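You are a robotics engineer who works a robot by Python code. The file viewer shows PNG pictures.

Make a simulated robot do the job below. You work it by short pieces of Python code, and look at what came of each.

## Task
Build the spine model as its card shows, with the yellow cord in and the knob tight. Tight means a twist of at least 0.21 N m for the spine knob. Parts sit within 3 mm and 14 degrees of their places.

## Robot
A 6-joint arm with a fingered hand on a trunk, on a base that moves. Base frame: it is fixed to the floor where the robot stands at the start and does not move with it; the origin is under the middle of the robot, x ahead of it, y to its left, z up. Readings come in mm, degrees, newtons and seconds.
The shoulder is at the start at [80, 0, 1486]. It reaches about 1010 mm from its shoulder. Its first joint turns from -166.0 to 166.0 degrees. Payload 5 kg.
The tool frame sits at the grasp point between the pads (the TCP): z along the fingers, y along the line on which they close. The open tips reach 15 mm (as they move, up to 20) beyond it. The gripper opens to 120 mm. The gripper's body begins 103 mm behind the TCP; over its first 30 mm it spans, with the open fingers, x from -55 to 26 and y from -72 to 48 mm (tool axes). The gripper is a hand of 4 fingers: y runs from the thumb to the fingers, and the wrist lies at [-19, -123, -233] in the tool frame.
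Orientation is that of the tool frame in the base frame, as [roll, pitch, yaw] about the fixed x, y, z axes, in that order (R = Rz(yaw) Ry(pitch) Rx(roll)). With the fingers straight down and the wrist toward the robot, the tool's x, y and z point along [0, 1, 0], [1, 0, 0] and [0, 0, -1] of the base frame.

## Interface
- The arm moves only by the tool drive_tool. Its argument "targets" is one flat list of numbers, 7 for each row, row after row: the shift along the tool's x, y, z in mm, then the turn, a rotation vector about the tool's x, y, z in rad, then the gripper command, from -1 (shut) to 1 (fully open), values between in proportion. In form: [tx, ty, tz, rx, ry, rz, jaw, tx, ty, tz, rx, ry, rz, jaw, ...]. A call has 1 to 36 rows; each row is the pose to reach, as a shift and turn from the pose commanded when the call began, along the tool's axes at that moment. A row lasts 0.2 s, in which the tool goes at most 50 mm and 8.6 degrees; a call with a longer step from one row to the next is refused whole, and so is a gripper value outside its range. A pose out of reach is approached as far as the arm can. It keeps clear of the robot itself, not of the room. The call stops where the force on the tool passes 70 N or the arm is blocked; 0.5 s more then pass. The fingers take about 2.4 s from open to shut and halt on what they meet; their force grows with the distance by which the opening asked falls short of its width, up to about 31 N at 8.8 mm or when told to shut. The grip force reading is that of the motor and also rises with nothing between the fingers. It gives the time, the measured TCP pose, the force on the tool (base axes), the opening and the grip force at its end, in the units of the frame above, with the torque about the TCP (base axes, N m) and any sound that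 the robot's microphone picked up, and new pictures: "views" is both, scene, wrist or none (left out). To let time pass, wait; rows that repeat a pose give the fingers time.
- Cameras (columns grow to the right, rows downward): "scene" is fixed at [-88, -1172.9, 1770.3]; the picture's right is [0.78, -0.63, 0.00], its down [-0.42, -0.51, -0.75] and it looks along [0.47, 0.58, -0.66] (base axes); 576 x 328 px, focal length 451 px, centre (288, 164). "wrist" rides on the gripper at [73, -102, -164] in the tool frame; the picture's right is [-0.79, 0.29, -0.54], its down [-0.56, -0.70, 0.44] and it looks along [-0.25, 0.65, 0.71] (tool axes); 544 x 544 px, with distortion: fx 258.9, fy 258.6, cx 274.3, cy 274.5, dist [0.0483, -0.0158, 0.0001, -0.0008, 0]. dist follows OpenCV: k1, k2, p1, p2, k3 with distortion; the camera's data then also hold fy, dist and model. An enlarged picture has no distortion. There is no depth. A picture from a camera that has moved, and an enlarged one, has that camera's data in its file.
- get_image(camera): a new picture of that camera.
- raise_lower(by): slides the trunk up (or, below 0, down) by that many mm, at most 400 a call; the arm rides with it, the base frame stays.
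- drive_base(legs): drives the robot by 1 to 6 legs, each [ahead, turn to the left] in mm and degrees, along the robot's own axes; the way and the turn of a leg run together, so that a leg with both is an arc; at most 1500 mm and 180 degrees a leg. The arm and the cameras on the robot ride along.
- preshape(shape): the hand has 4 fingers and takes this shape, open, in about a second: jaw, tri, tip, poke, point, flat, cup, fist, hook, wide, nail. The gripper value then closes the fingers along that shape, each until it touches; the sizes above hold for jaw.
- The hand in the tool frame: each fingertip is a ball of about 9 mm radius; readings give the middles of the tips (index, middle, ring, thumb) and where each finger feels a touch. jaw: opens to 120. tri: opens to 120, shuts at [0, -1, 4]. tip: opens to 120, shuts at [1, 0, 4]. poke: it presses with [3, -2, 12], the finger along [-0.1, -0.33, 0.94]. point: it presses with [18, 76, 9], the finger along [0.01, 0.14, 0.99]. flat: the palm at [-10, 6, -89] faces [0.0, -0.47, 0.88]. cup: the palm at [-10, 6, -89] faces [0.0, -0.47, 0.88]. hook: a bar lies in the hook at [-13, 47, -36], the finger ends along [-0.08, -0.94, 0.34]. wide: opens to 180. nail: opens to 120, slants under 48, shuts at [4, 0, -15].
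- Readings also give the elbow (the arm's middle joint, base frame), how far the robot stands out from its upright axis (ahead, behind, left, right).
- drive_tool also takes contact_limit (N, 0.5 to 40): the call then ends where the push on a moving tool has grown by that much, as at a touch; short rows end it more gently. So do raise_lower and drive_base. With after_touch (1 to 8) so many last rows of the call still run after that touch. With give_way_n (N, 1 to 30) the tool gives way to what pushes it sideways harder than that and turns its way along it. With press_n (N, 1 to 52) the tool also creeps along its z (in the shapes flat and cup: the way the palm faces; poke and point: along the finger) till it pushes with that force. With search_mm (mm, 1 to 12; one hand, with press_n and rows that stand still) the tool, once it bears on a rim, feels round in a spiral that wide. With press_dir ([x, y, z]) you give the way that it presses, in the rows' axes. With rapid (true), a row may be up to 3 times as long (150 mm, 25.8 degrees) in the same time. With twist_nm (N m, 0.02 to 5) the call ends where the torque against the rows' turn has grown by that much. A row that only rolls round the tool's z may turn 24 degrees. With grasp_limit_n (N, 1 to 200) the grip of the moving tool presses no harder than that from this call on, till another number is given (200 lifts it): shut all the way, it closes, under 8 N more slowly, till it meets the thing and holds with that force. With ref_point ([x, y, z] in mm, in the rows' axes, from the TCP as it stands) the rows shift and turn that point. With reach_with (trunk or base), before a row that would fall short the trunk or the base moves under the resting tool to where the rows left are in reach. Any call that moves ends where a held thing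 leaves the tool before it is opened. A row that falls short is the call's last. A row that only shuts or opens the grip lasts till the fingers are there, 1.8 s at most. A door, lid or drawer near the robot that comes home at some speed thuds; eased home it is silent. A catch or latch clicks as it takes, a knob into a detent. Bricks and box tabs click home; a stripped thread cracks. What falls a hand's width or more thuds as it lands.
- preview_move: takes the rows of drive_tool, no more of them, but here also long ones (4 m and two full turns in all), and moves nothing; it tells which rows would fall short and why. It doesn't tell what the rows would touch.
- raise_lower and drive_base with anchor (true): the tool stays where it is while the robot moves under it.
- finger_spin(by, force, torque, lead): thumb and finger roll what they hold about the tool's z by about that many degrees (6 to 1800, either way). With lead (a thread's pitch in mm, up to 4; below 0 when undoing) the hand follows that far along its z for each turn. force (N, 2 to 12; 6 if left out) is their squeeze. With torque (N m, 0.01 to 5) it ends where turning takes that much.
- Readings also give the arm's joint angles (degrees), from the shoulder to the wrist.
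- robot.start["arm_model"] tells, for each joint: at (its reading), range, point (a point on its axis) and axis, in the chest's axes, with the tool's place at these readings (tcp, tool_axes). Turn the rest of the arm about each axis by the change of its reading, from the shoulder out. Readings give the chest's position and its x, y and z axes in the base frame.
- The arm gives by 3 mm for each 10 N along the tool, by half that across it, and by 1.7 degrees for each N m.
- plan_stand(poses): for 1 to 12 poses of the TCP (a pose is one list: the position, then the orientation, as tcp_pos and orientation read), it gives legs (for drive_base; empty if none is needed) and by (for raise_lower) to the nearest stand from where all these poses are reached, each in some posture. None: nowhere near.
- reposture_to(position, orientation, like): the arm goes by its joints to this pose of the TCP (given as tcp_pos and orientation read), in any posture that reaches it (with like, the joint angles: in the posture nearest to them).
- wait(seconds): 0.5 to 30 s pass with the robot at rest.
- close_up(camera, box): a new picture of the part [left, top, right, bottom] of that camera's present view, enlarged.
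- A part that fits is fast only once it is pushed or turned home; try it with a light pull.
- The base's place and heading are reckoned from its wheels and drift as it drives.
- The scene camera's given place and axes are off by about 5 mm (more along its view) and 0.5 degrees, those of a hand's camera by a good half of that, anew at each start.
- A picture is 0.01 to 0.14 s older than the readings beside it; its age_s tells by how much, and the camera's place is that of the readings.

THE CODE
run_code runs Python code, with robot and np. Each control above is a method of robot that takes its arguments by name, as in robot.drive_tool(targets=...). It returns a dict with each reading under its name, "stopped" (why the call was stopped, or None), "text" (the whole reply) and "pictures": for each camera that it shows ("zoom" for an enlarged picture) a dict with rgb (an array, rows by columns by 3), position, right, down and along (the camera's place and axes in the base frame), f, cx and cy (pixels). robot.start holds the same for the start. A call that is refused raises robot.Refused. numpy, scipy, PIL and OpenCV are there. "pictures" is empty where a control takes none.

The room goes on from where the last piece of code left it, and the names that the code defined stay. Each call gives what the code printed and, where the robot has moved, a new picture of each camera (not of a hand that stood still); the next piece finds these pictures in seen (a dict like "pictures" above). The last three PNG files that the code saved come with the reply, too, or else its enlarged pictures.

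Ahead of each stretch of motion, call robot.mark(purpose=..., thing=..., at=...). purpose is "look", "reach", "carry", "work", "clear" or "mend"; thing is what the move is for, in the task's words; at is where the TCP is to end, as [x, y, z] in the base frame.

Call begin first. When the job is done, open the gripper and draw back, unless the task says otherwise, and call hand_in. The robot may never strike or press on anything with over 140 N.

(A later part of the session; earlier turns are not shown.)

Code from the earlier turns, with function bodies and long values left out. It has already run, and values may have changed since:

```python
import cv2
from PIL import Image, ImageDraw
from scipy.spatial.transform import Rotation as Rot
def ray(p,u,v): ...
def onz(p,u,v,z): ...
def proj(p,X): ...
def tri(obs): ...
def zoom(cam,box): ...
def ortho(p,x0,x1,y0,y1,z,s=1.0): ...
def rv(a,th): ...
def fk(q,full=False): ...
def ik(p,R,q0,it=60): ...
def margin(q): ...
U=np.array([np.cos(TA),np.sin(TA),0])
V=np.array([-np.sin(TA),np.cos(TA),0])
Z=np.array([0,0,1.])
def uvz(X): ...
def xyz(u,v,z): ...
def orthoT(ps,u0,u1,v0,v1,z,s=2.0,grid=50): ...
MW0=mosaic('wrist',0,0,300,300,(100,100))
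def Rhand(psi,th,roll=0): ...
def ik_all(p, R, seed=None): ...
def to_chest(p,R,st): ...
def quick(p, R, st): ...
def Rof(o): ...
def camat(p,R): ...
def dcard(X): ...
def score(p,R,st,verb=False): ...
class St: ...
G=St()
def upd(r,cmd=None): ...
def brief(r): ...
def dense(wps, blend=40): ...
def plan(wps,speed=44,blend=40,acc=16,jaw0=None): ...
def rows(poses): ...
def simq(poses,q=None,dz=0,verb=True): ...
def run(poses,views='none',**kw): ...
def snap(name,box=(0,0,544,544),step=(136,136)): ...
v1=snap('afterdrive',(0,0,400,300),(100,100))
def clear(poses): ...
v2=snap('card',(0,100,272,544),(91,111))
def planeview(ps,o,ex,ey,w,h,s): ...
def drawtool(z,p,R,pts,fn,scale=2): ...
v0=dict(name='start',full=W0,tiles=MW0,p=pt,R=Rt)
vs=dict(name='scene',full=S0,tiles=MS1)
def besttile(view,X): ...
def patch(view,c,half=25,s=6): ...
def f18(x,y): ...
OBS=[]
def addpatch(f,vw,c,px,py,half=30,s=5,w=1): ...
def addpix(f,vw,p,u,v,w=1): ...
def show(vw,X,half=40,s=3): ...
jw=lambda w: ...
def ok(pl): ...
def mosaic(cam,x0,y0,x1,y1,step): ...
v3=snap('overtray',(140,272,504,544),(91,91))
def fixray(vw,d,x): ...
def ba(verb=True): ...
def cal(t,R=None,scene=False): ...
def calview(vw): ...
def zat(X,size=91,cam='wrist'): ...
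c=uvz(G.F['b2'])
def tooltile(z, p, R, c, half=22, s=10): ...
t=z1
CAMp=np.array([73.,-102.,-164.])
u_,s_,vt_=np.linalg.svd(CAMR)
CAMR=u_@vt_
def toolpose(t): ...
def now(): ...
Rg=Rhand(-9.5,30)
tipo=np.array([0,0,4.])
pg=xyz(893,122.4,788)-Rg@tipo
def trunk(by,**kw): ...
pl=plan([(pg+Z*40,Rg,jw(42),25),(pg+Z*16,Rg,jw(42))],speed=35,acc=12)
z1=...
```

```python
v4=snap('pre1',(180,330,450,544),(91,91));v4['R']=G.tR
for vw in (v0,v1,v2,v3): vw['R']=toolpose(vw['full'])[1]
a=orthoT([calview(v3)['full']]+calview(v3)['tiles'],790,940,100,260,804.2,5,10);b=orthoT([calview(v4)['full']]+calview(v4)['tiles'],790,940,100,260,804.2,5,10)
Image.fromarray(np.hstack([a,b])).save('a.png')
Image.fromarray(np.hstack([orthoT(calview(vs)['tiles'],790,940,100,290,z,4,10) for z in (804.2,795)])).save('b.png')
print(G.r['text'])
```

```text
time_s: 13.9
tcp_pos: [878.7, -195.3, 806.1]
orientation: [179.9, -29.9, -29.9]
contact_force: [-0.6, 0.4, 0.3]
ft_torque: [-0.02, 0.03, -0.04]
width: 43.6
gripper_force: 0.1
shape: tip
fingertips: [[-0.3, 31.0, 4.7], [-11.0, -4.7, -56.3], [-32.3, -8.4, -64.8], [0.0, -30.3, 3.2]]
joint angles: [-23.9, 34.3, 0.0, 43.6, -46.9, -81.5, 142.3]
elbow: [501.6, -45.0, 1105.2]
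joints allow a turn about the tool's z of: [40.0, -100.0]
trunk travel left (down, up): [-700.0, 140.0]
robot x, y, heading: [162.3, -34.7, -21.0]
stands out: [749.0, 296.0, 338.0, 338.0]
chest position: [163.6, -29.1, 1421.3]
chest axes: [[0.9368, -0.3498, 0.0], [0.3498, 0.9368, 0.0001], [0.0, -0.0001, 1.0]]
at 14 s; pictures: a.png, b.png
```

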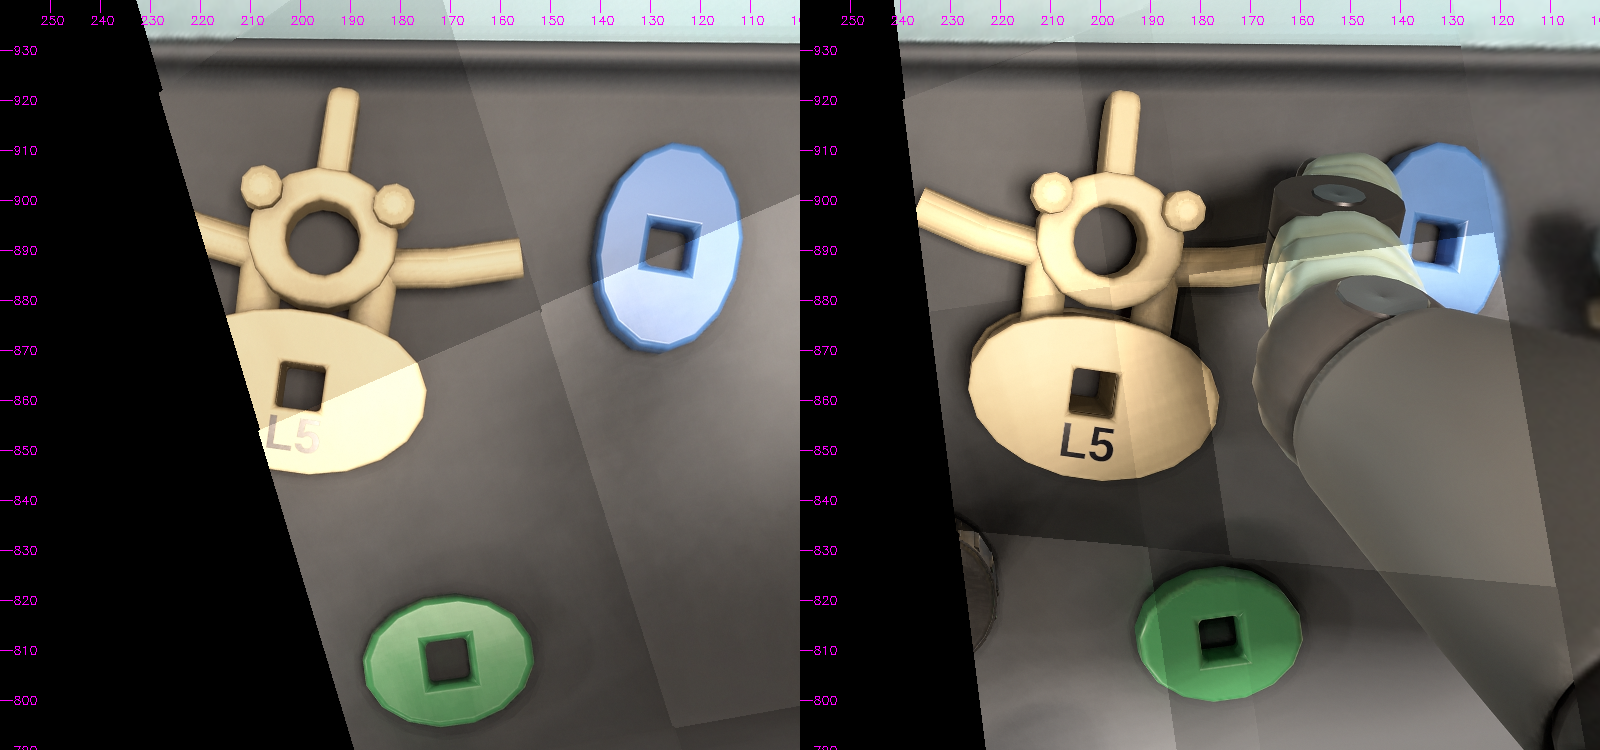

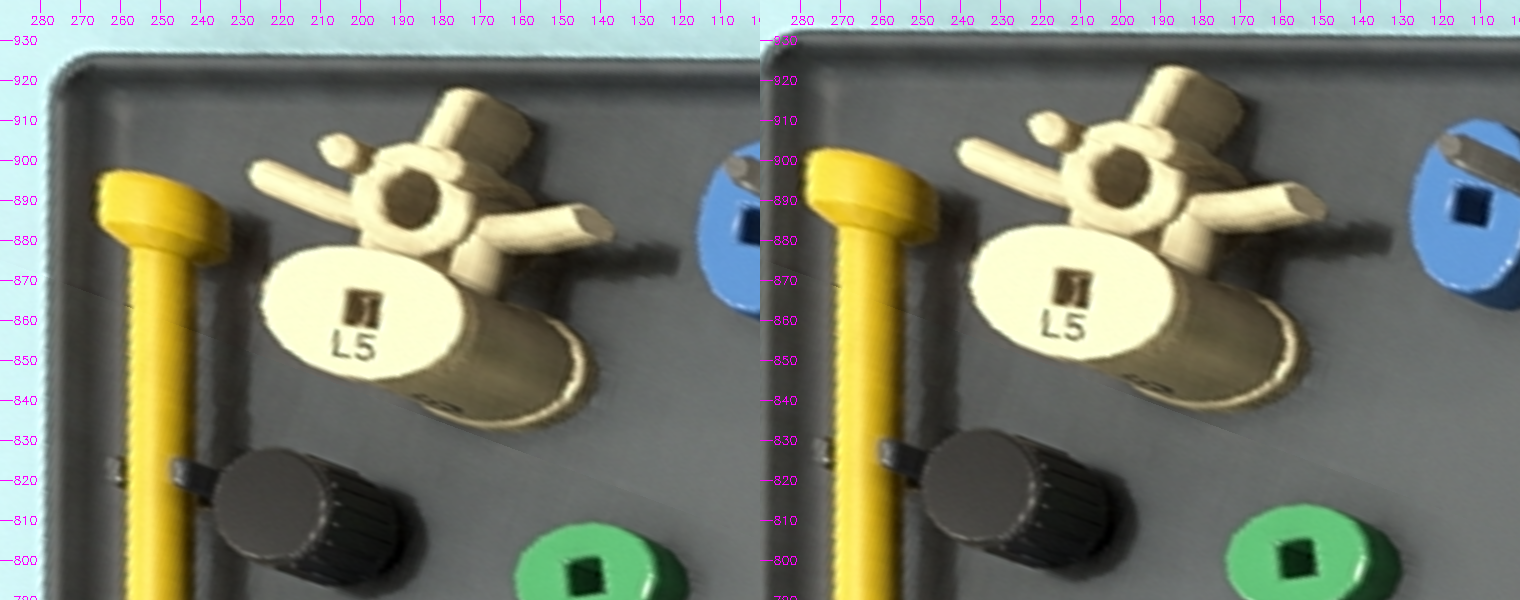

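```python
def toolpt(z,u,v,tx):
    o,d=ray(z,u,v);o=G.tR.T@(o-G.tp);d=G.tR.T@d;return o+d*(tx-o[0])/d[0]
for n,(x,y) in dict(thIP=(452,836),thMCP=(700,775),ixDIP=(708,72)).items():
    print(n,[toolpt(z1,x/2,y/2,tx) for tx in(10,12,14,16)])
z5=zat(G.tp+G.tR@np.array([0,40,-25]),91);Image.fromarray(cv2.resize(z5['rgb'],None,fx=2,fy=2,interpolation=cv2.INTER_CUBIC)).save('a.png')
cs=calview(vs);c3=calview(v3);c4=calview(v4)
t=[x for x in snap('pre1b',(225,160,407,342),(91,91))['tiles']]
Image.fromarray(np.hstack([cv2.resize(cal(x)['rgb'],None,fx=1.3,fy=1.3,interpolation=cv2.INTER_CUBIC) for x in (t[0],t[2])])).save('b.png')
Image.fromarray(np.vstack([np.hstack([orthoT(cs['tiles'],640,740,-30,110,803,5,10),orthoT([c3['full']]+c3['tiles'],640,740,-30,110,803,5,10)]),np.hstack([orthoT(cs['tiles'],740,840,-30,110,799,5,10),orthoT([c3['full']]+c3['tiles'],740,840,-30,110,799,5,10)])])).save('c.png')
```

```text
thIP [array([ 10. , -40.4, -15.5]), array([ 12. , -42.4, -20.2]), array([ 14. , -44.3, -24.8]), array([ 16. , -46.3, -29.5])]
thMCP [array([ 10. , -43. , -49.1]), array([ 12. , -44.9, -52.7]), array([ 14. , -46.7, -56.3]), array([ 16. , -48.6, -59.9])]
ixDIP [array([10. , 44. , -9.4]), array([ 12. ,  39.4, -14.3]), array([ 14. ,  34.8, -19.2]), array([ 16. ,  30.2, -24. ])]
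at 14 s; pictures: a.png, b.png, c.png
```

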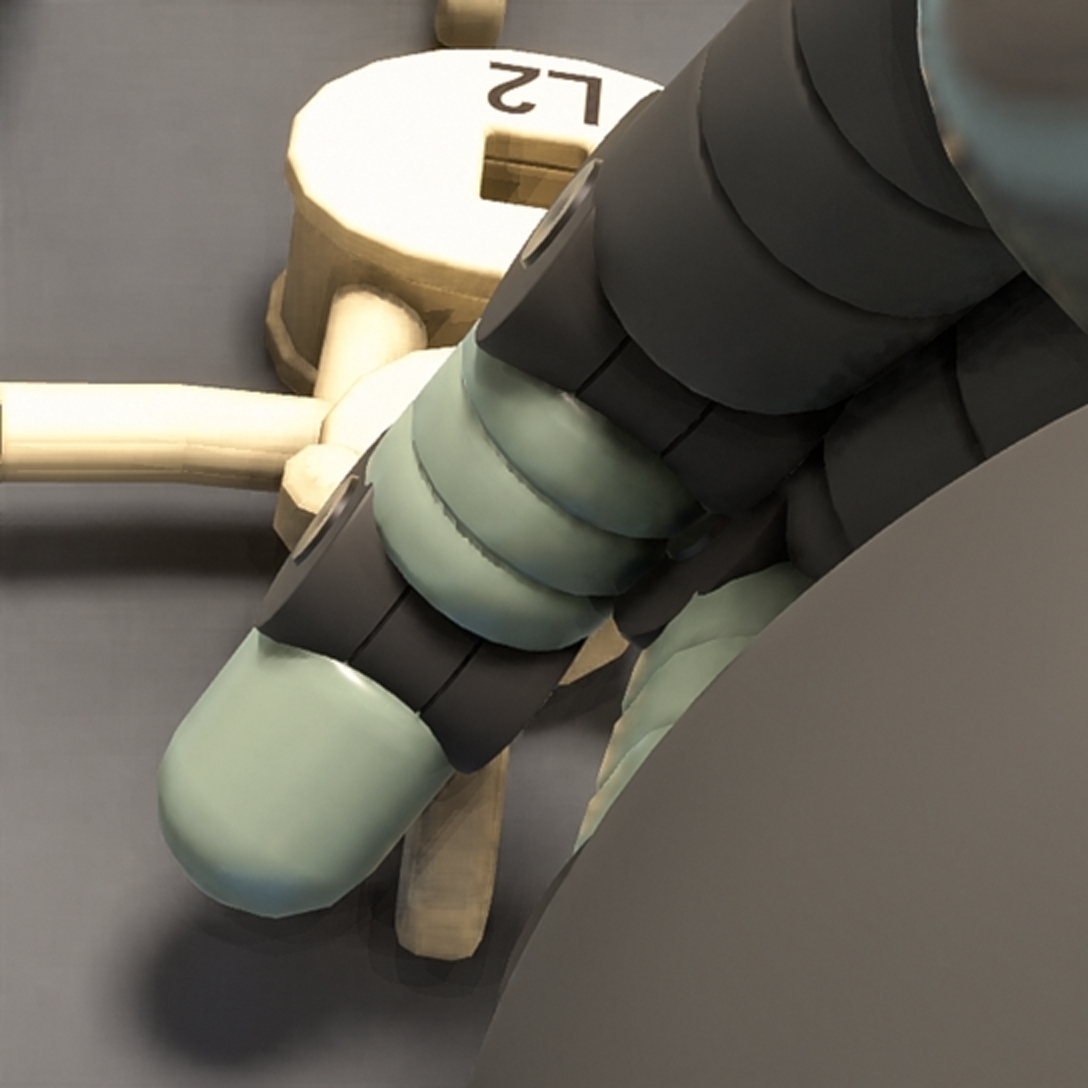

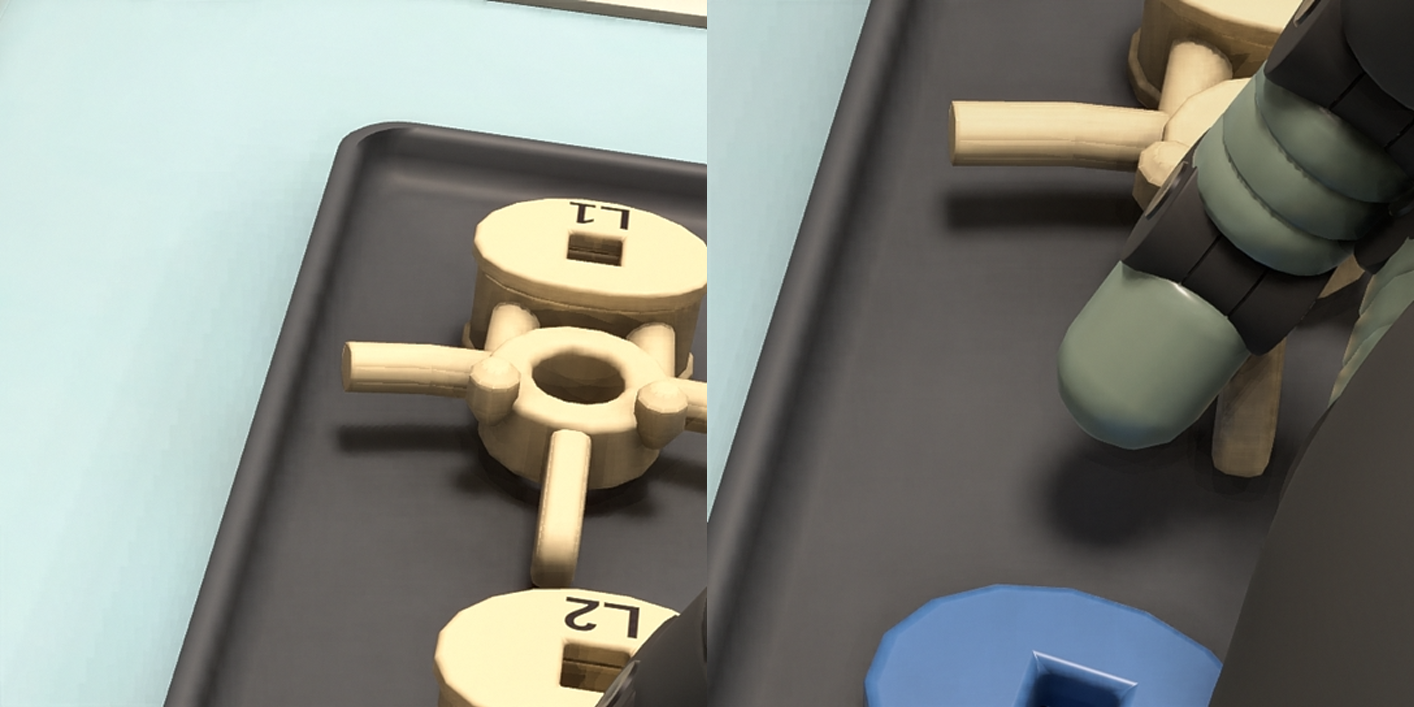

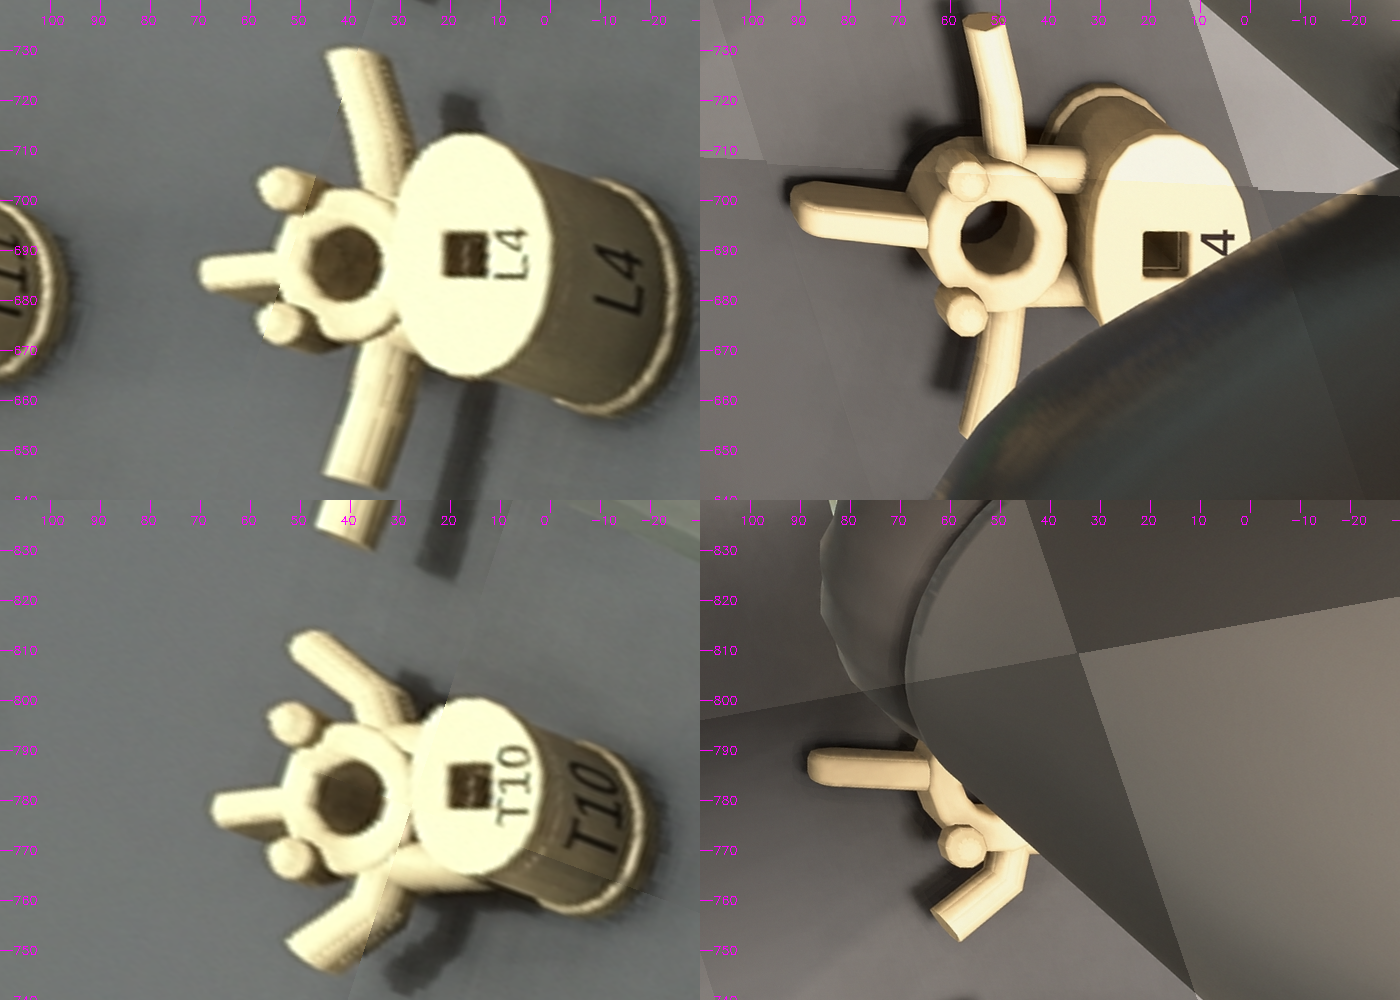

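```python
from scipy.optimize import minimize
from scipy.ndimage import map_coordinates,gaussian_filter
def fithole(t,c,yaw,side,rad=4,dyaw=8,s=10,skip=(),show=None):
    half=18;im=orthoT(t,c[0]-half,c[0]+half,c[1]-half,c[1]+half,c[2],s,0);f=gaussian_filter(im.astype(float),(1,1,0))
    ts=np.linspace(-.42,.42,15)
    def pts(x,off):
        P=[]
        for k in range(4):
            if k in skip: continue
            a=np.radians(x[2]+90*k);n=np.array([np.cos(a),np.sin(a)]);e=np.array([-n[1],n[0]])
            P.append(x[:2]+n*(side/2+off)+ts[:,None]*side*e)
        P=np.vstack(P);return [(half-P[:,0])*s,(half-P[:,1])*s]
    def sc(x):
        A=np.stack([map_coordinates(f[...,k],pts(x,-.3),order=1) for k in range(3)],1);B=np.stack([map_coordinates(f[...,k],pts(x,.3),order=1) for k in range(3)],1)
        C=np.stack([map_coordinates(f[...,k],pts(x,1.0),order=1) for k in range(3)],1)
        d=np.linalg.norm(A-B,axis=1);o=np.linalg.norm(B-C,axis=1)
        return -(np.sqrt(d+1).mean()-0.7*np.sqrt(o+1).mean())
    g=[np.array([a,b,yaw+y]) for a in np.arange(-rad,rad+.1,.5) for b in np.arange(-rad,rad+.1,.5) for y in np.arange(-dyaw,dyaw+.1,4)]
    x=min(g,key=sc);x=minimize(sc,x,method='Nelder-Mead',options=dict(initial_simplex=[x,x+[.3,0,0],x+[0,.3,0],x+[0,0,2]])).x
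    q=[x[:2]+side/2**.5*np.array([np.cos(np.radians(x[2]+45+90*k)),np.sin(np.radians(x[2]+45+90*k))]) for k in range(4)]
    cv2.polylines(im,[np.array([[(half-p[1])*s*8,(half-p[0])*s*8] for p in q],np.int32)],True,(255,0,255),1,cv2.LINE_AA,3)
    return np.array([c[0]+x[0],c[1]+x[1],c[2]]),x[2],im
PARTS=dict(L5=(862.8,199.6,804.2,173),L4=(689,16.8,803,-90),L3=(597,143,802.3,-90),L2=(876.8,15.2,801.5,-90),L1=(883,-93.2,801,-90),T12=(596,16,800.2,-90),T11=(690,142.2,799.5,-90),T10=(783,16,798.8,-90),
 b0=(589.6,-108.4,787.8,90),b1=(814,-52,787.6,90),b2=(893,122.3,787.3,80.5),b3=(756,213,787.3,38),red=(739,-109.4,787.8,90),g0=(589.8,-50.9,786,90),g1=(664.3,-108.8,785.8,90),g2=(805.2,169.4,785.2,6))
ims=[]
for n,(u,v,z,a) in PARTS.items():
    t=besttile(cs,xyz(u,v,z));c_,y,im=fithole([x for x in cs['tiles'] if x is not t]+[t],(u,v,z),a,9.3 if n[0] in'LT' else 10.3);ims.append(cv2.resize(im,(240,240),interpolation=cv2.INTER_AREA));print(n,c_,round(y,1))
    if n not in('b1','b2'): PARTS[n]=(*c_,y if n in('b3',) else a)
Image.fromarray(np.vstack([np.hstack(ims[i:i+4]) for i in range(0,16,4)])).save('a.png')
c0=calview(dict(v0));
Image.fromarray(np.hstack([orthoT(cs['tiles'],570,930,170,300,795,3,10),orthoT(MW0,570,930,170,300,795,3,10)])).save('b.png')
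```

```text
L5 [862.8 199.3 804.2] 171.3
L4 [689.2  17.  803. ] -91.3
L3 [596.5 142.6 802.3] -89.4
L2 [876.9  15.1 801.5] -91.8
L1 [883.  -93.5 801. ] -90.0
T12 [595.1  17.5 800.2] -92.3
T11 [690.3 142.7 799.5] -92.2
T10 [782.9  16.5 798.8] -92.6
b0 [ 590.  -107.9  787.8] 89.0
b1 [815.  -51.9 787.6] 90.3
b2 [893.2 122.  787.3] 79.5
b3 [756.3 216.9 787.3] 41.3
red [ 739.6 -109.4  787.8] 89.9
g0 [590.5 -50.3 786. ] 89.4
g1 [ 664.8 -108.6  785.8] 89.4
g2 [805.3 168.8 785.2] 6.7
at 14 s; pictures: a.png, b.png
```

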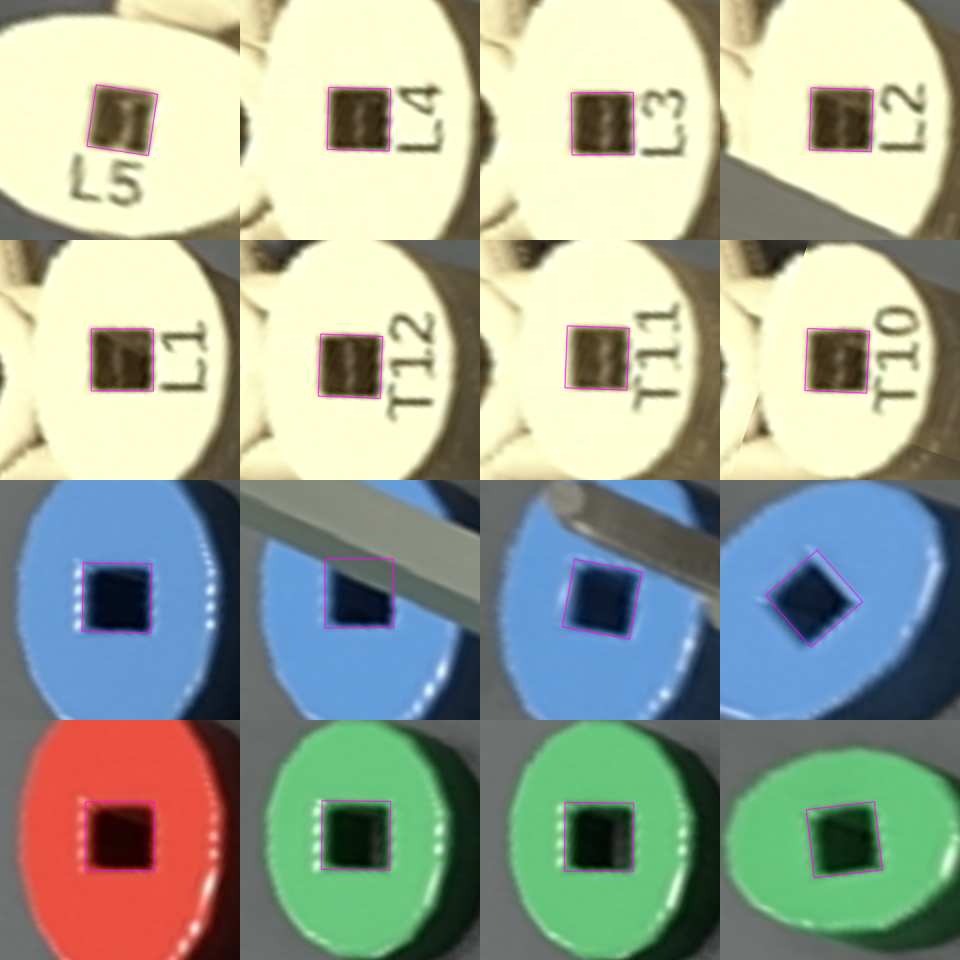

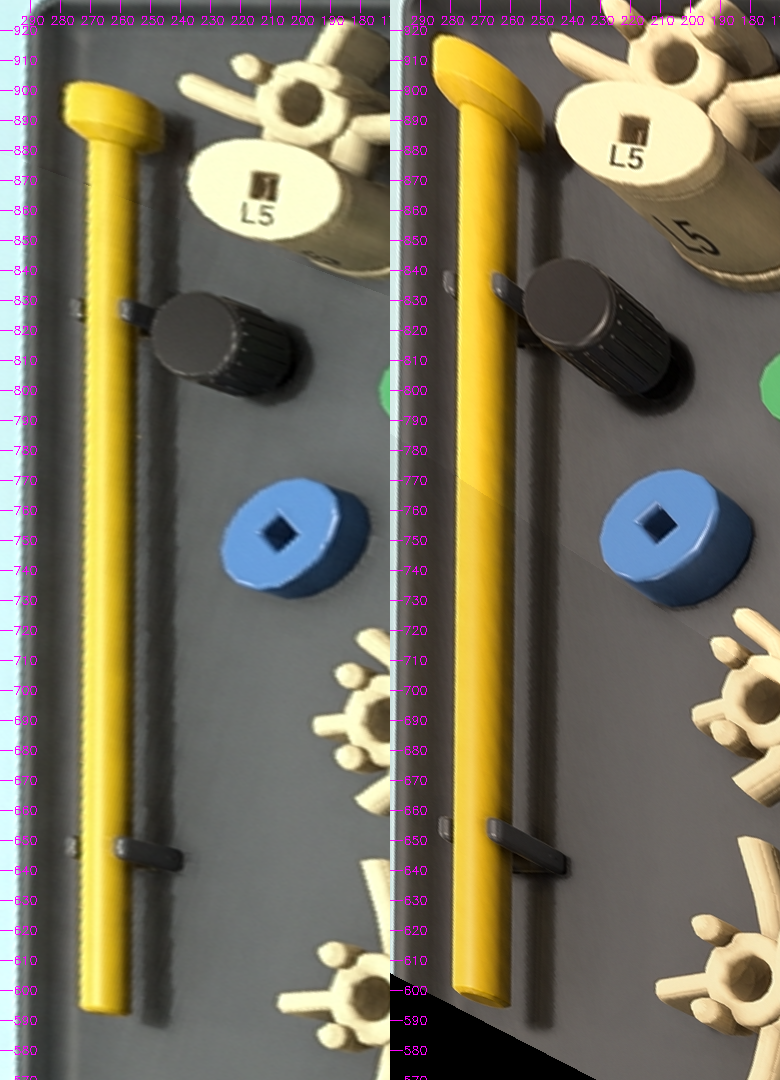

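```python
ZT=778.5
SZ=dict(L5=(25,16.3),L4=(24.2,16.3),L3=(23,15.8),L2=(22,15.3),L1=(21,15),T12=(20,14.5),T11=(19,14),T10=(17.7,13.8))
TPL=dict(L5=42,L4=44,L3=46,L2=42,L1=38,T12=28,T11=30,T10=31)
def partpts(n,pose=None):
    u,v,z,a=PARTS[n] if pose is None else pose;A=np.radians(a);ea=np.array([np.cos(A),np.sin(A),0]);el=np.array([-ea[1],ea[0],0])
    h=PARTS[n][2]-ZT;o=np.array([u,v,z-h]);P=[];th=np.linspace(0,2*np.pi,40,endpoint=False)
    sl,sa=SZ.get(n,(17.5,13.3) if n[0]=='g' else (22,15))
    for zz in np.linspace(0,h,max(3,int(h/3))): P+=[(sa*np.cos(t),sl*np.sin(t),zz,0) for t in th]
    P+=[(k*sa*np.cos(t),k*sl*np.sin(t),h,0) for t in th[::2] for k in(.3,.65)]
    if n in SZ:
        P+=[(-30.5+11*np.cos(t),11*np.sin(t),zz,3.3) for t in th[::2] for zz in(6,h*.6)]
        P+=[(-39.5,s*13.5,h-6,4.2) for s in(-1,1)]
        P+=[(-27-(6 if n[0]=='L' else 17)*k,s*(12+(TPL[n]-12)*k),h*.57,4) for s in(-1,1) for k in np.linspace(0,.95,10)]
        P+=[(-x,0,zz,3) for x in np.linspace(44,62,7) for zz in(5,8,12)]
    P=np.array(P);Q=o+P[:,:1]*ea+P[:,1:2]*el+P[:,2:3]*Z
    return np.c_[Q[:,:1]*U+Q[:,1:2]*V+Q[:,2:3]*Z,P[:,3]]
def line(a,b,r,n=40): return np.c_[np.linspace(xyz(*a),xyz(*b),n),np.full(n,r)]
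ENV={n:partpts(n) for n in PARTS}
ENV['cord']=np.vstack([line((593,266,794.5),(885,266,794.5),5,70),line((890,266,794.5),(896,266,794.5),10,3)]+[line((u,v,780),(u,v,797),3,5) for u in(648,826) for v in(259,274)])
ENV['knob']=np.array([list(xyz(819+10*np.cos(t),231+10*np.sin(t),z))+[3.5] for t in np.linspace(0,6.28,20) for z in(783,791)])
cr=[(548,-158,781),(931,-158,781),(931,283,781),(548,283,781)]
ENV['rim']=np.vstack([line(cr[i],cr[(i+1)%4],3.5,120) for i in range(4)])
ENV['rod']=line((714.8,-287,838),(714.8,-287,1110),5,70)
ENV['card']=np.vstack([line((850,-247,1036),(850,-620,1036),4,60),line((850,-247,1036),(1000,-247,775),4,60),line((812,-315,775),(865,-315,1000),4,60),line((807,-247,772),(807,-620,772),3,60)])
def handcaps(w):
    yi=w/2+9.2;yt=-(w/2+8.5);k=np.clip((w-44)/72,0,1)
    I=[(0,yi,4.5,9),(2,yi+8-10*k,-14,10.5),(6,48+16*k,-38,11.5),(14,35,-85,14)]
    T=[(0,yt,3.2,9.5),(0,yt-12+11*k,-20-4*k,12),(0,yt-16+20*k,-56,15),(0,-45,-110,26)]
    M=[(-14,38,-82,13),(-14,37,-30,11),(-13,8,-38,10),(-12,-4,-56,9)];Rg_=[(-42,31,-87,13),(-38,35,-38,11),(-35,2,-46,10),(-32,-8,-65,9)]
    C=[]
    for nm,ch in(('index',I),('thumb',T),('middle',M),('ring',Rg_)):
        for a,b in zip(ch,ch[1:]): C+=[(nm,np.array(a)+(np.array(b)-np.array(a))*t) for t in np.linspace(0,1,6)]
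    C+=[('palm',np.array([x,y,z,20.])) for x in(-40,-15,9) for y,z in((28,-95),(0,-108),(-28,-124),(-50,-140))]
    C+=[('wrist',np.array([-19,-81,-177,50.])),('wrist',np.array([-19,-123,-233,60.])),('cam',np.array([73,-102,-164,38.]))]
    return [c[0] for c in C],np.array([c[1] for c in C])
def room(poses,ignore=(),w=None,held=None,top=5):
    best={}
    for i,(p,R,j) in enumerate(poses):
        nm,C=handcaps((j+1)*60 if w is None else w)
        if held is not None: nm=nm+['held']*len(held);C=np.vstack([C,held])
        H=p+C[:,:3]@R.T
        for n,E in ENV.items():
            if n in ignore or np.linalg.norm(E[:,:3]-p,axis=1).min()>330: continue
            D=np.linalg.norm(H[:,None]-E[None,:,:3],axis=2)-C[:,3:4]-E[None,:,3];k=np.unravel_index(D.argmin(),D.shape)
            if n not in best or D[k]<best[n][0]: best[n]=(round(float(D[k]),1),nm[k[0]],i)
    print('room',sorted(best.items(),key=lambda x:x[1][0])[:top])
    return min(b[0] for b in best.values()) if best else 999
def fine(wps,blend=40): return plan(wps,speed=6,acc=6,blend=blend)
print('now');room([(G.tp,G.tR,jw(43.6))])
Rg=Rhand(0,30);pg=xyz(814.5,-52,788)-Rg@tipo
room([(pg,Rg,jw(42))])
wps=[(G.cmd[0]+Z*34,G.cmd[1],jw(42),20),(pg+Z*52,Rg,jw(42),25),(pg+Z*16,Rg,jw(42))]
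pl=plan(wps,speed=40,acc=14);simq(pl);room(fine(wps)[3:])
if ok(pl+[(pg,Rg,0)]):
    robot.mark(purpose='reach',thing='blue disc',at=list(pg))
    r=run(pl);now()
    z1=zat(G.p+G.R@np.array([0,0,10]),110)
    c_,y,im=fithole(z1,PARTS['b1'][:3],90,11.6);print(c_,y)
    Image.fromarray(im).save('b.png');drawtool(z1,G.tp,G.tR,G.r['fingertips'],'a.png')
```

```text
now
room [('L5', (0.5, 'thumb', 0)), ('L2', (9.1, 'index', 0)), ('b2', (11.1, 'thumb', 0)), ('rim', (25.6, 'thumb', 0)), ('T10', (36.1, 'ring', 0))]
room [('b1', (5.0, 'thumb', 0)), ('T10', (8.8, 'thumb', 0)), ('red', (10.8, 'ring', 0)), ('L1', (25.3, 'index', 0)), ('L2', (43.4, 'thumb', 0))]
rows 9 ikerr 0.0001 maxstep 9.6 min [-24.    8.1   0.   47.6 -46.6 -86.6 109.3] max [ -5.6  33.4   0.   88.8 -41.5 -71.9 140.1] end [ -5.6   8.2   0.   84.2 -42.1 -71.9 111.8]
room [('b1', (12.9, 'thumb', 38)), ('T10', (19.3, 'thumb', 38)), ('L5', (22.4, 'thumb', 0)), ('red', (25.0, 'ring', 38)), ('L1', (27.1, 'index', 38))]
t 16.0 uvz [811.6 -52.8 806.7] ori [179.9, -30.2, -20.3] F [-0.6, 0.6, -0.7] T [0.0, 0.02, 0.01] w 43.6 gf 0.0 q [-5.5, 7.9, 0.0, 84.5, -42.1, -71.6, 111.9] stopped None
    fingertips: [[-0.3, 31.0, 4.7], [-11.0, -4.7, -56.3], [-32.3, -8.4, -64.8], [0.0, -30.3, 3.2]]
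    joints allow a turn about the tool's z of: [80.0, -60.0]
cmd [812.5 -52.  807.5] read [811.6 -52.8 806.7] cam [813.2 -53.9 806. ] rot cam-cmd [0.0, -0.19, -0.02]
[814.5 -50.9 787.6] 89.41165243041229
at 16 s; pictures: scene, wrist, b.png, a.png
```

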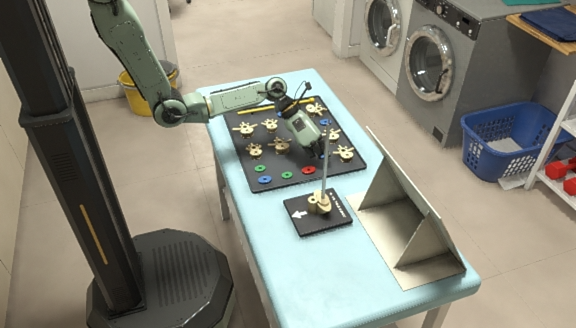

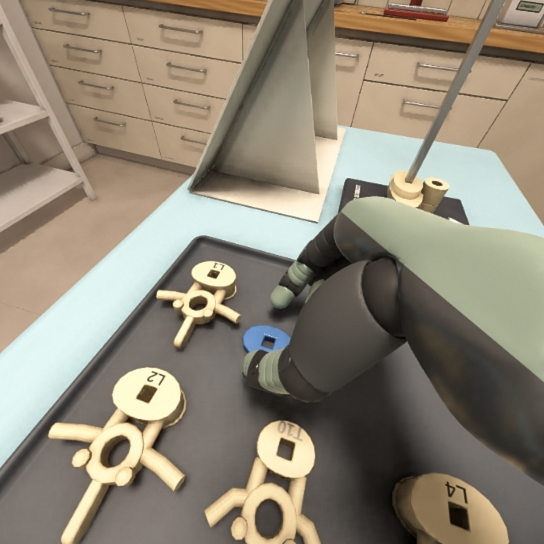

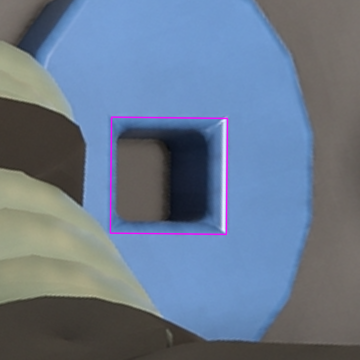

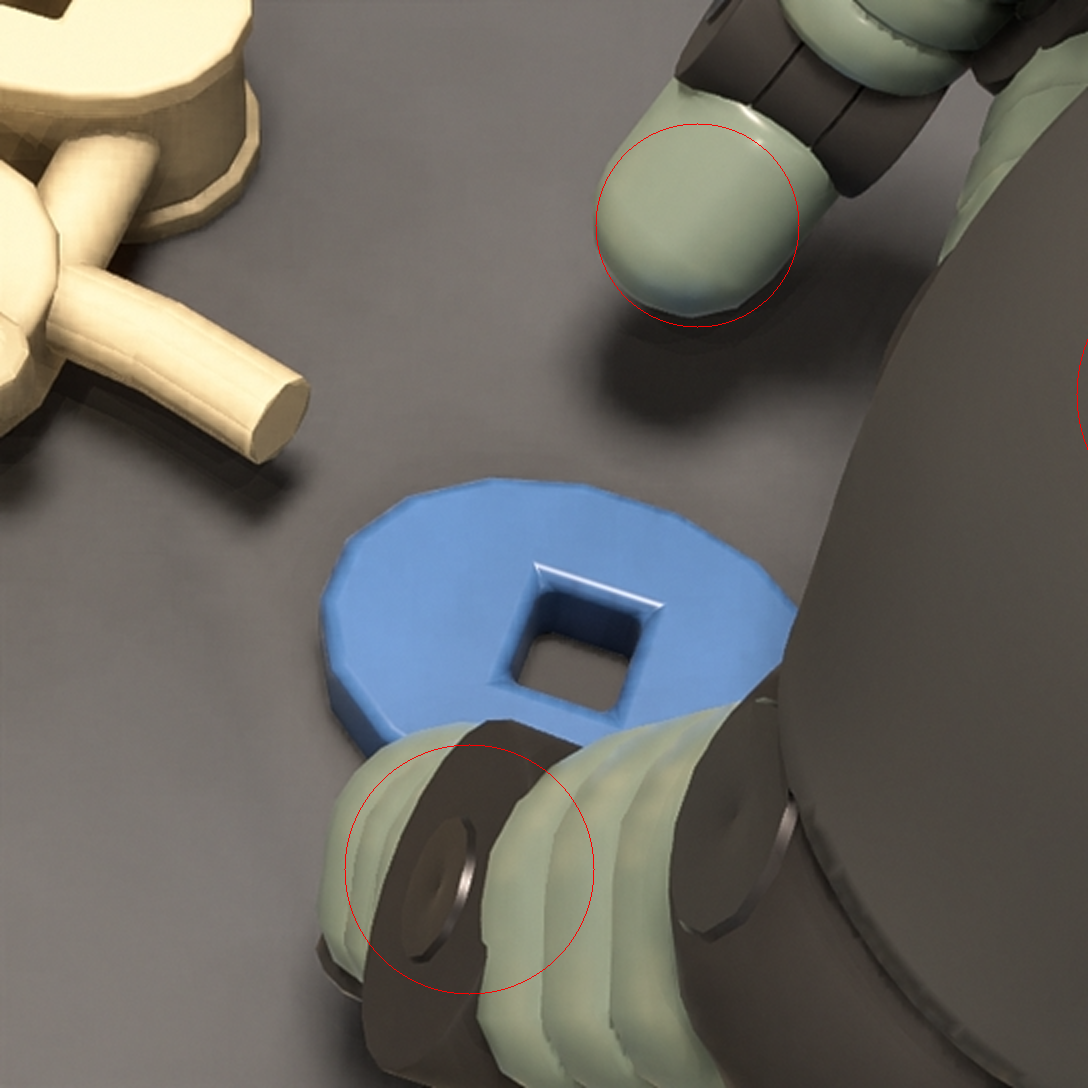

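```python
hm2=np.zeros((544,544),np.uint8)
cv2.fillPoly(hm2,[np.array([(232,365),(245,345),(285,340),(292,315),(262,305),(280,262),(330,208),(350,190),(400,192),(480,214),(544,232),(544,490),(470,450),(410,355),(340,400),(300,410),(240,395)])],1)
def locate(extra=(),skip=(),save=None,name=None):
    w=now();c=cal(w,G.tR);A=np.eye(3)/1.5**2;b=np.zeros(3);ims=[];rays=[];G.meas={}
    vw=dict(name=name or 't%.0f'%G.r['time_s'],full=w,R=G.tR.copy())
    for n,(u,v,z,a) in PARTS.items():
        if n not in ENV or n in skip: continue
        X=xyz(u,v,z);d=X-c['position']
        if d@c['along']<50 or -d[2]/np.linalg.norm(d)<.45: continue
        uv=proj(c,X)[0]
        if uv.min()<14 or uv.max()>530 or (hm2[int(uv[1])-6:int(uv[1])+7,int(uv[0])-6:int(uv[0])+7].any() and n not in extra): continue
        c_,y,im=fithole(zat(X),(u,v,z),a,9.2 if n[0] in'LT' else 11.6,rad=4,dyaw=4);ims.append(cv2.resize(im,(240,240),interpolation=cv2.INTER_AREA))
        Y=xyz(*c_);dd=(Y-c['position']);dd/=np.linalg.norm(dd);rays.append((n,X,Y,dd));G.meas[n]=(c_,y)
        Q=G.tR@Rot.from_rotvec(np.radians(G.cal[3:6])).as_matrix()@G.tR.T;OBS.append((n,vw,Q.T@dd,1))
    wt=np.ones(len(rays))
    for it in range(6):
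        A=np.eye(3)/1.5**2;b=np.zeros(3)
        for k,(n,X,Y,dd) in zip(wt,rays): M=(np.eye(3)-np.outer(dd,dd))*k/.3**2;A=A+M;b+=M@(X-Y)
        dl=np.linalg.solve(A,b);e=np.array([np.linalg.norm(np.cross(dd,X-Y-dl)) for n,X,Y,dd in rays]);wt=1/(1+(e/.6)**2)
    G.dl=dl;G.wp=G.tp+dl
    print('delta',uvz(dl),'world tool',uvz(G.wp),'minus cmd',uvz(G.wp-G.cmd[0]),[(r[0],round(float(x),2),round(G.meas[r[0]][1],1)) for r,x in zip(rays,e)])
    if ims and save: Image.fromarray(np.hstack(ims)).save(save)
    return dl
locate(extra=('b1',),save='a.png')
```

```text
cmd [812.5 -52.  807.5] read [811.6 -52.8 806.7] cam [813.2 -53.9 806. ] rot cam-cmd [0.0, -0.19, -0.02]
delta [ 0.4 -0.1  1.3] world tool [813.7 -54.  807.3] minus cmd [ 1.2 -2.  -0.2] [('L4', 0.43, np.float64(-91.0)), ('L2', 0.14, np.float64(-90.0)), ('L1', 0.35, np.float64(-90.0)), ('T10', 0.04, np.float64(-90.0)), ('b1', 1.18, np.float64(89.3))]
at 16 s; pictures: a.png
```

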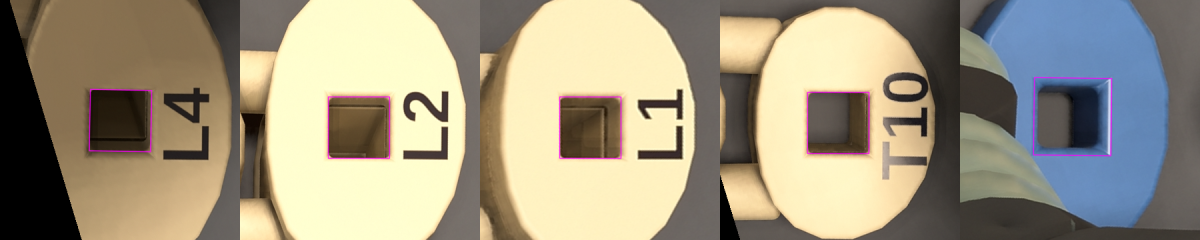

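```python
PARTS['b1']=(814.9,-51.7,787.6,89.5)
G.cmd=(G.wp.copy(),G.cmd[1])
pg=xyz(814.9,-51.7,ZT+9)-Rg@np.array([0,.3,4]);print(uvz(pg))
j=G.jaw
pl=[(pg+Z*h,Rg,j) for h in (12,7.5,4.5,3,2,1,0,-1,-2,-3,-4,-3)]
r=run(pl,contact_limit=2,after_touch=1);print(r['text'])
locate(save='a.png')
z1=zat(G.p+G.R@np.array([0,0,10]),110);drawtool(z1,G.tp,G.tR,G.r['fingertips'],'b.png')
```

```text
[812.9 -51.4 791. ]
t 18.3 uvz [812.9 -50.3 792.4] ori [179.9, -30.1, -20.3] F [0.0, 0.3, 0.9] T [0.06, -0.01, 0.02] w 43.6 gf 0.0 q [-5.9, 8.1, 0.0, 81.7, -42.8, -70.1, 114.0] stopped None
    fingertips: [[-0.3, 31.0, 4.7], [-11.0, -4.7, -56.3], [-32.3, -8.4, -64.8], [0.0, -30.3, 3.2]]
    touch: [-, -, -, [-6.4, -33.7, 14.2]]
    joints allow a turn about the tool's z of: [80.0, -60.0]
    a touch in row 8; it went on from row 12
time_s: 18.3
tcp_pos: [745.0, -329.2, 792.4]
orientation: [179.9, -30.1, -20.3]
contact_force: [0.0, 0.3, 0.9]
ft_torque: [0.06, -0.01, 0.02]
width: 43.6
gripper_force: 0.0
shape: tip
fingertips: [[-0.3, 31.0, 4.7], [-11.0, -4.7, -56.3], [-32.3, -8.4, -64.8], [0.0, -30.3, 3.2]]
touch: [-, -, -, [-6.4, -33.7, 14.2]]
joint angles: [-5.9, 8.1, 0.0, 81.7, -42.8, -70.1, 114.0]
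elbow: [333.6, -80.2, 1024.6]
joints allow a turn about the tool's z of: [80.0, -60.0]
a touch in row 8; it went on from row 12
trunk travel left (down, up): [-700.0, 140.0]
robot x, y, heading: [162.3, -34.7, -21.0]
stands out: [663.0, 296.0, 338.0, 338.0]
chest position: [163.7, -29.1, 1421.3]
chest axes: [[0.9368, -0.3498, 0.0], [0.3498, 0.9368, 0.0], [0.0, 0.0, 1.0]]
cmd [812.9 -51.4 788. ] read [812.9 -50.3 792.4] cam [812.8 -51.2 791.8] rot cam-cmd [-0.03, -0.14, -0.03]
delta [ 0.5 -0.2  0.9] world tool [813.3 -51.4 792.7] minus cmd [ 0.4 -0.   4.7] [('L4', 0.54, np.float64(-90.0)), ('L2', 0.11, np.float64(-90.0)), ('L1', 0.36, np.float64(-90.0)), ('T10', 0.04, np.float64(-90.0)), ('b1', 0.21, np.float64(89.4))]
at 18 s; pictures: scene, wrist, a.png, b.png
```

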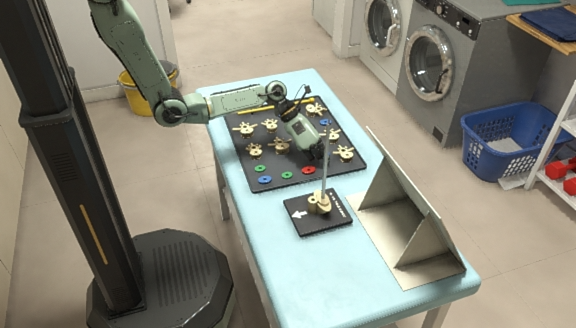

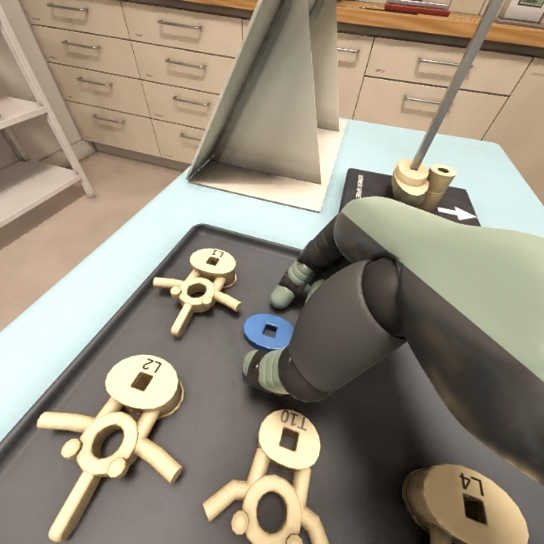

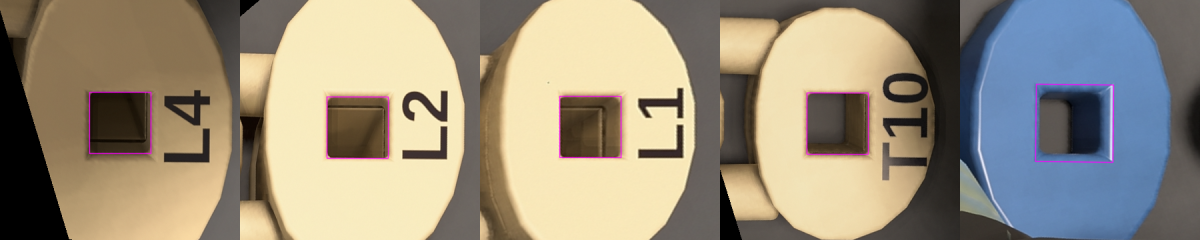

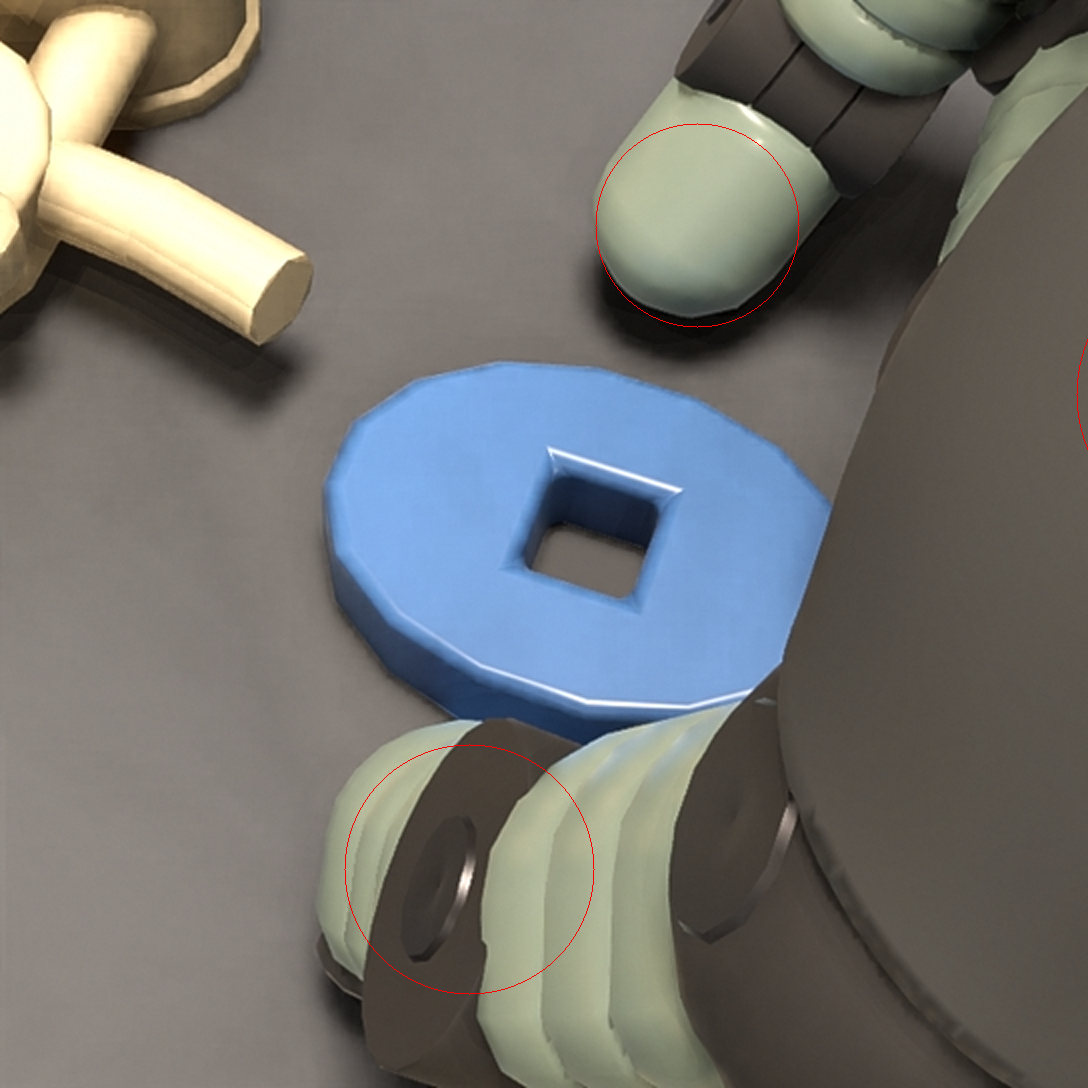

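```python
def run(poses,views='none',**kw):
    r=robot.drive_tool(targets=rows(poses),views=views,**kw) if views!='none' else robot.drive_tool(targets=rows(poses),**kw)
    G.jaw=poses[-1][2]
    good=r['stopped'] is None and 'a touch in row' not in r['text'] and not any(k in kw for k in('press_n','give_way_n','search_mm')) and np.linalg.norm(np.array(r['tcp_pos'])-poses[-1][0])<6
    oldR=poses[-1][1].copy()
    upd(r,(poses[-1][0].copy(),oldR) if good else None)
    if not good and Rot.from_matrix(oldR.T@G.R).magnitude()<.012: G.cmd=(G.cmd[0],oldR)
    brief(r);return r
G.cmd=(G.wp.copy(),Rg);ZT=777.4
r=run([(G.cmd[0],Rg,-1)]*2,grasp_limit_n=6)
locate(save='a.png',skip=('b1',))
z1=zat(G.p+G.R@np.array([0,0,10]),91);drawtool(z1,G.tp,G.tR,G.r['fingertips'],'b.png')
c_,y,im=fithole(z1,(814.9,-51.7,787.6-G.dl[2]),90,11.6);print(c_+uvz(G.dl),y);Image.fromarray(im).save('a.png')
```

```text
t 19.8 uvz [811.9 -49.7 793.7] ori [179.9, -30.2, -20.3] F [0.3, 0.4, 0.5] T [0.0, -0.01, -0.01] w 22.5 gf 4.1 q [-5.9, 8.1, 0.0, 82.0, -42.8, -70.2, 113.9] stopped None
    mean force: [-0.24, 0.1, 0.54]
    fingertips: [[1.8, 19.9, 4.4], [-10.4, -4.0, -61.5], [-33.1, -8.1, -70.7], [0.3, -22.6, 3.7]]
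    touch: [[-1.2, 14.3, 8.6], -, -, [-2.5, -15.9, 6.9]]
    joints allow a turn about the tool's z of: [80.0, -60.0]
cmd [813.3 -51.4 792.7] read [811.9 -49.7 793.7] cam [813.3 -50.2 794.4] rot cam-cmd [0.09, -0.25, -0.09]
delta [-0.2 -1.  -0.3] world tool [813.2 -51.2 794.1] minus cmd [-0.2  0.3  1.4] [('L4', 0.32, np.float64(-90.0)), ('L2', 0.12, np.float64(-90.0)), ('L1', 0.4, np.float64(-90.0)), ('T10', 0.1, np.float64(-90.0)), ('g2', 6.01, np.float64(2.0))]
[815.4 -51.1 787.6] 89.99990667874079
at 20 s; pictures: scene, wrist, b.png, a.png
```

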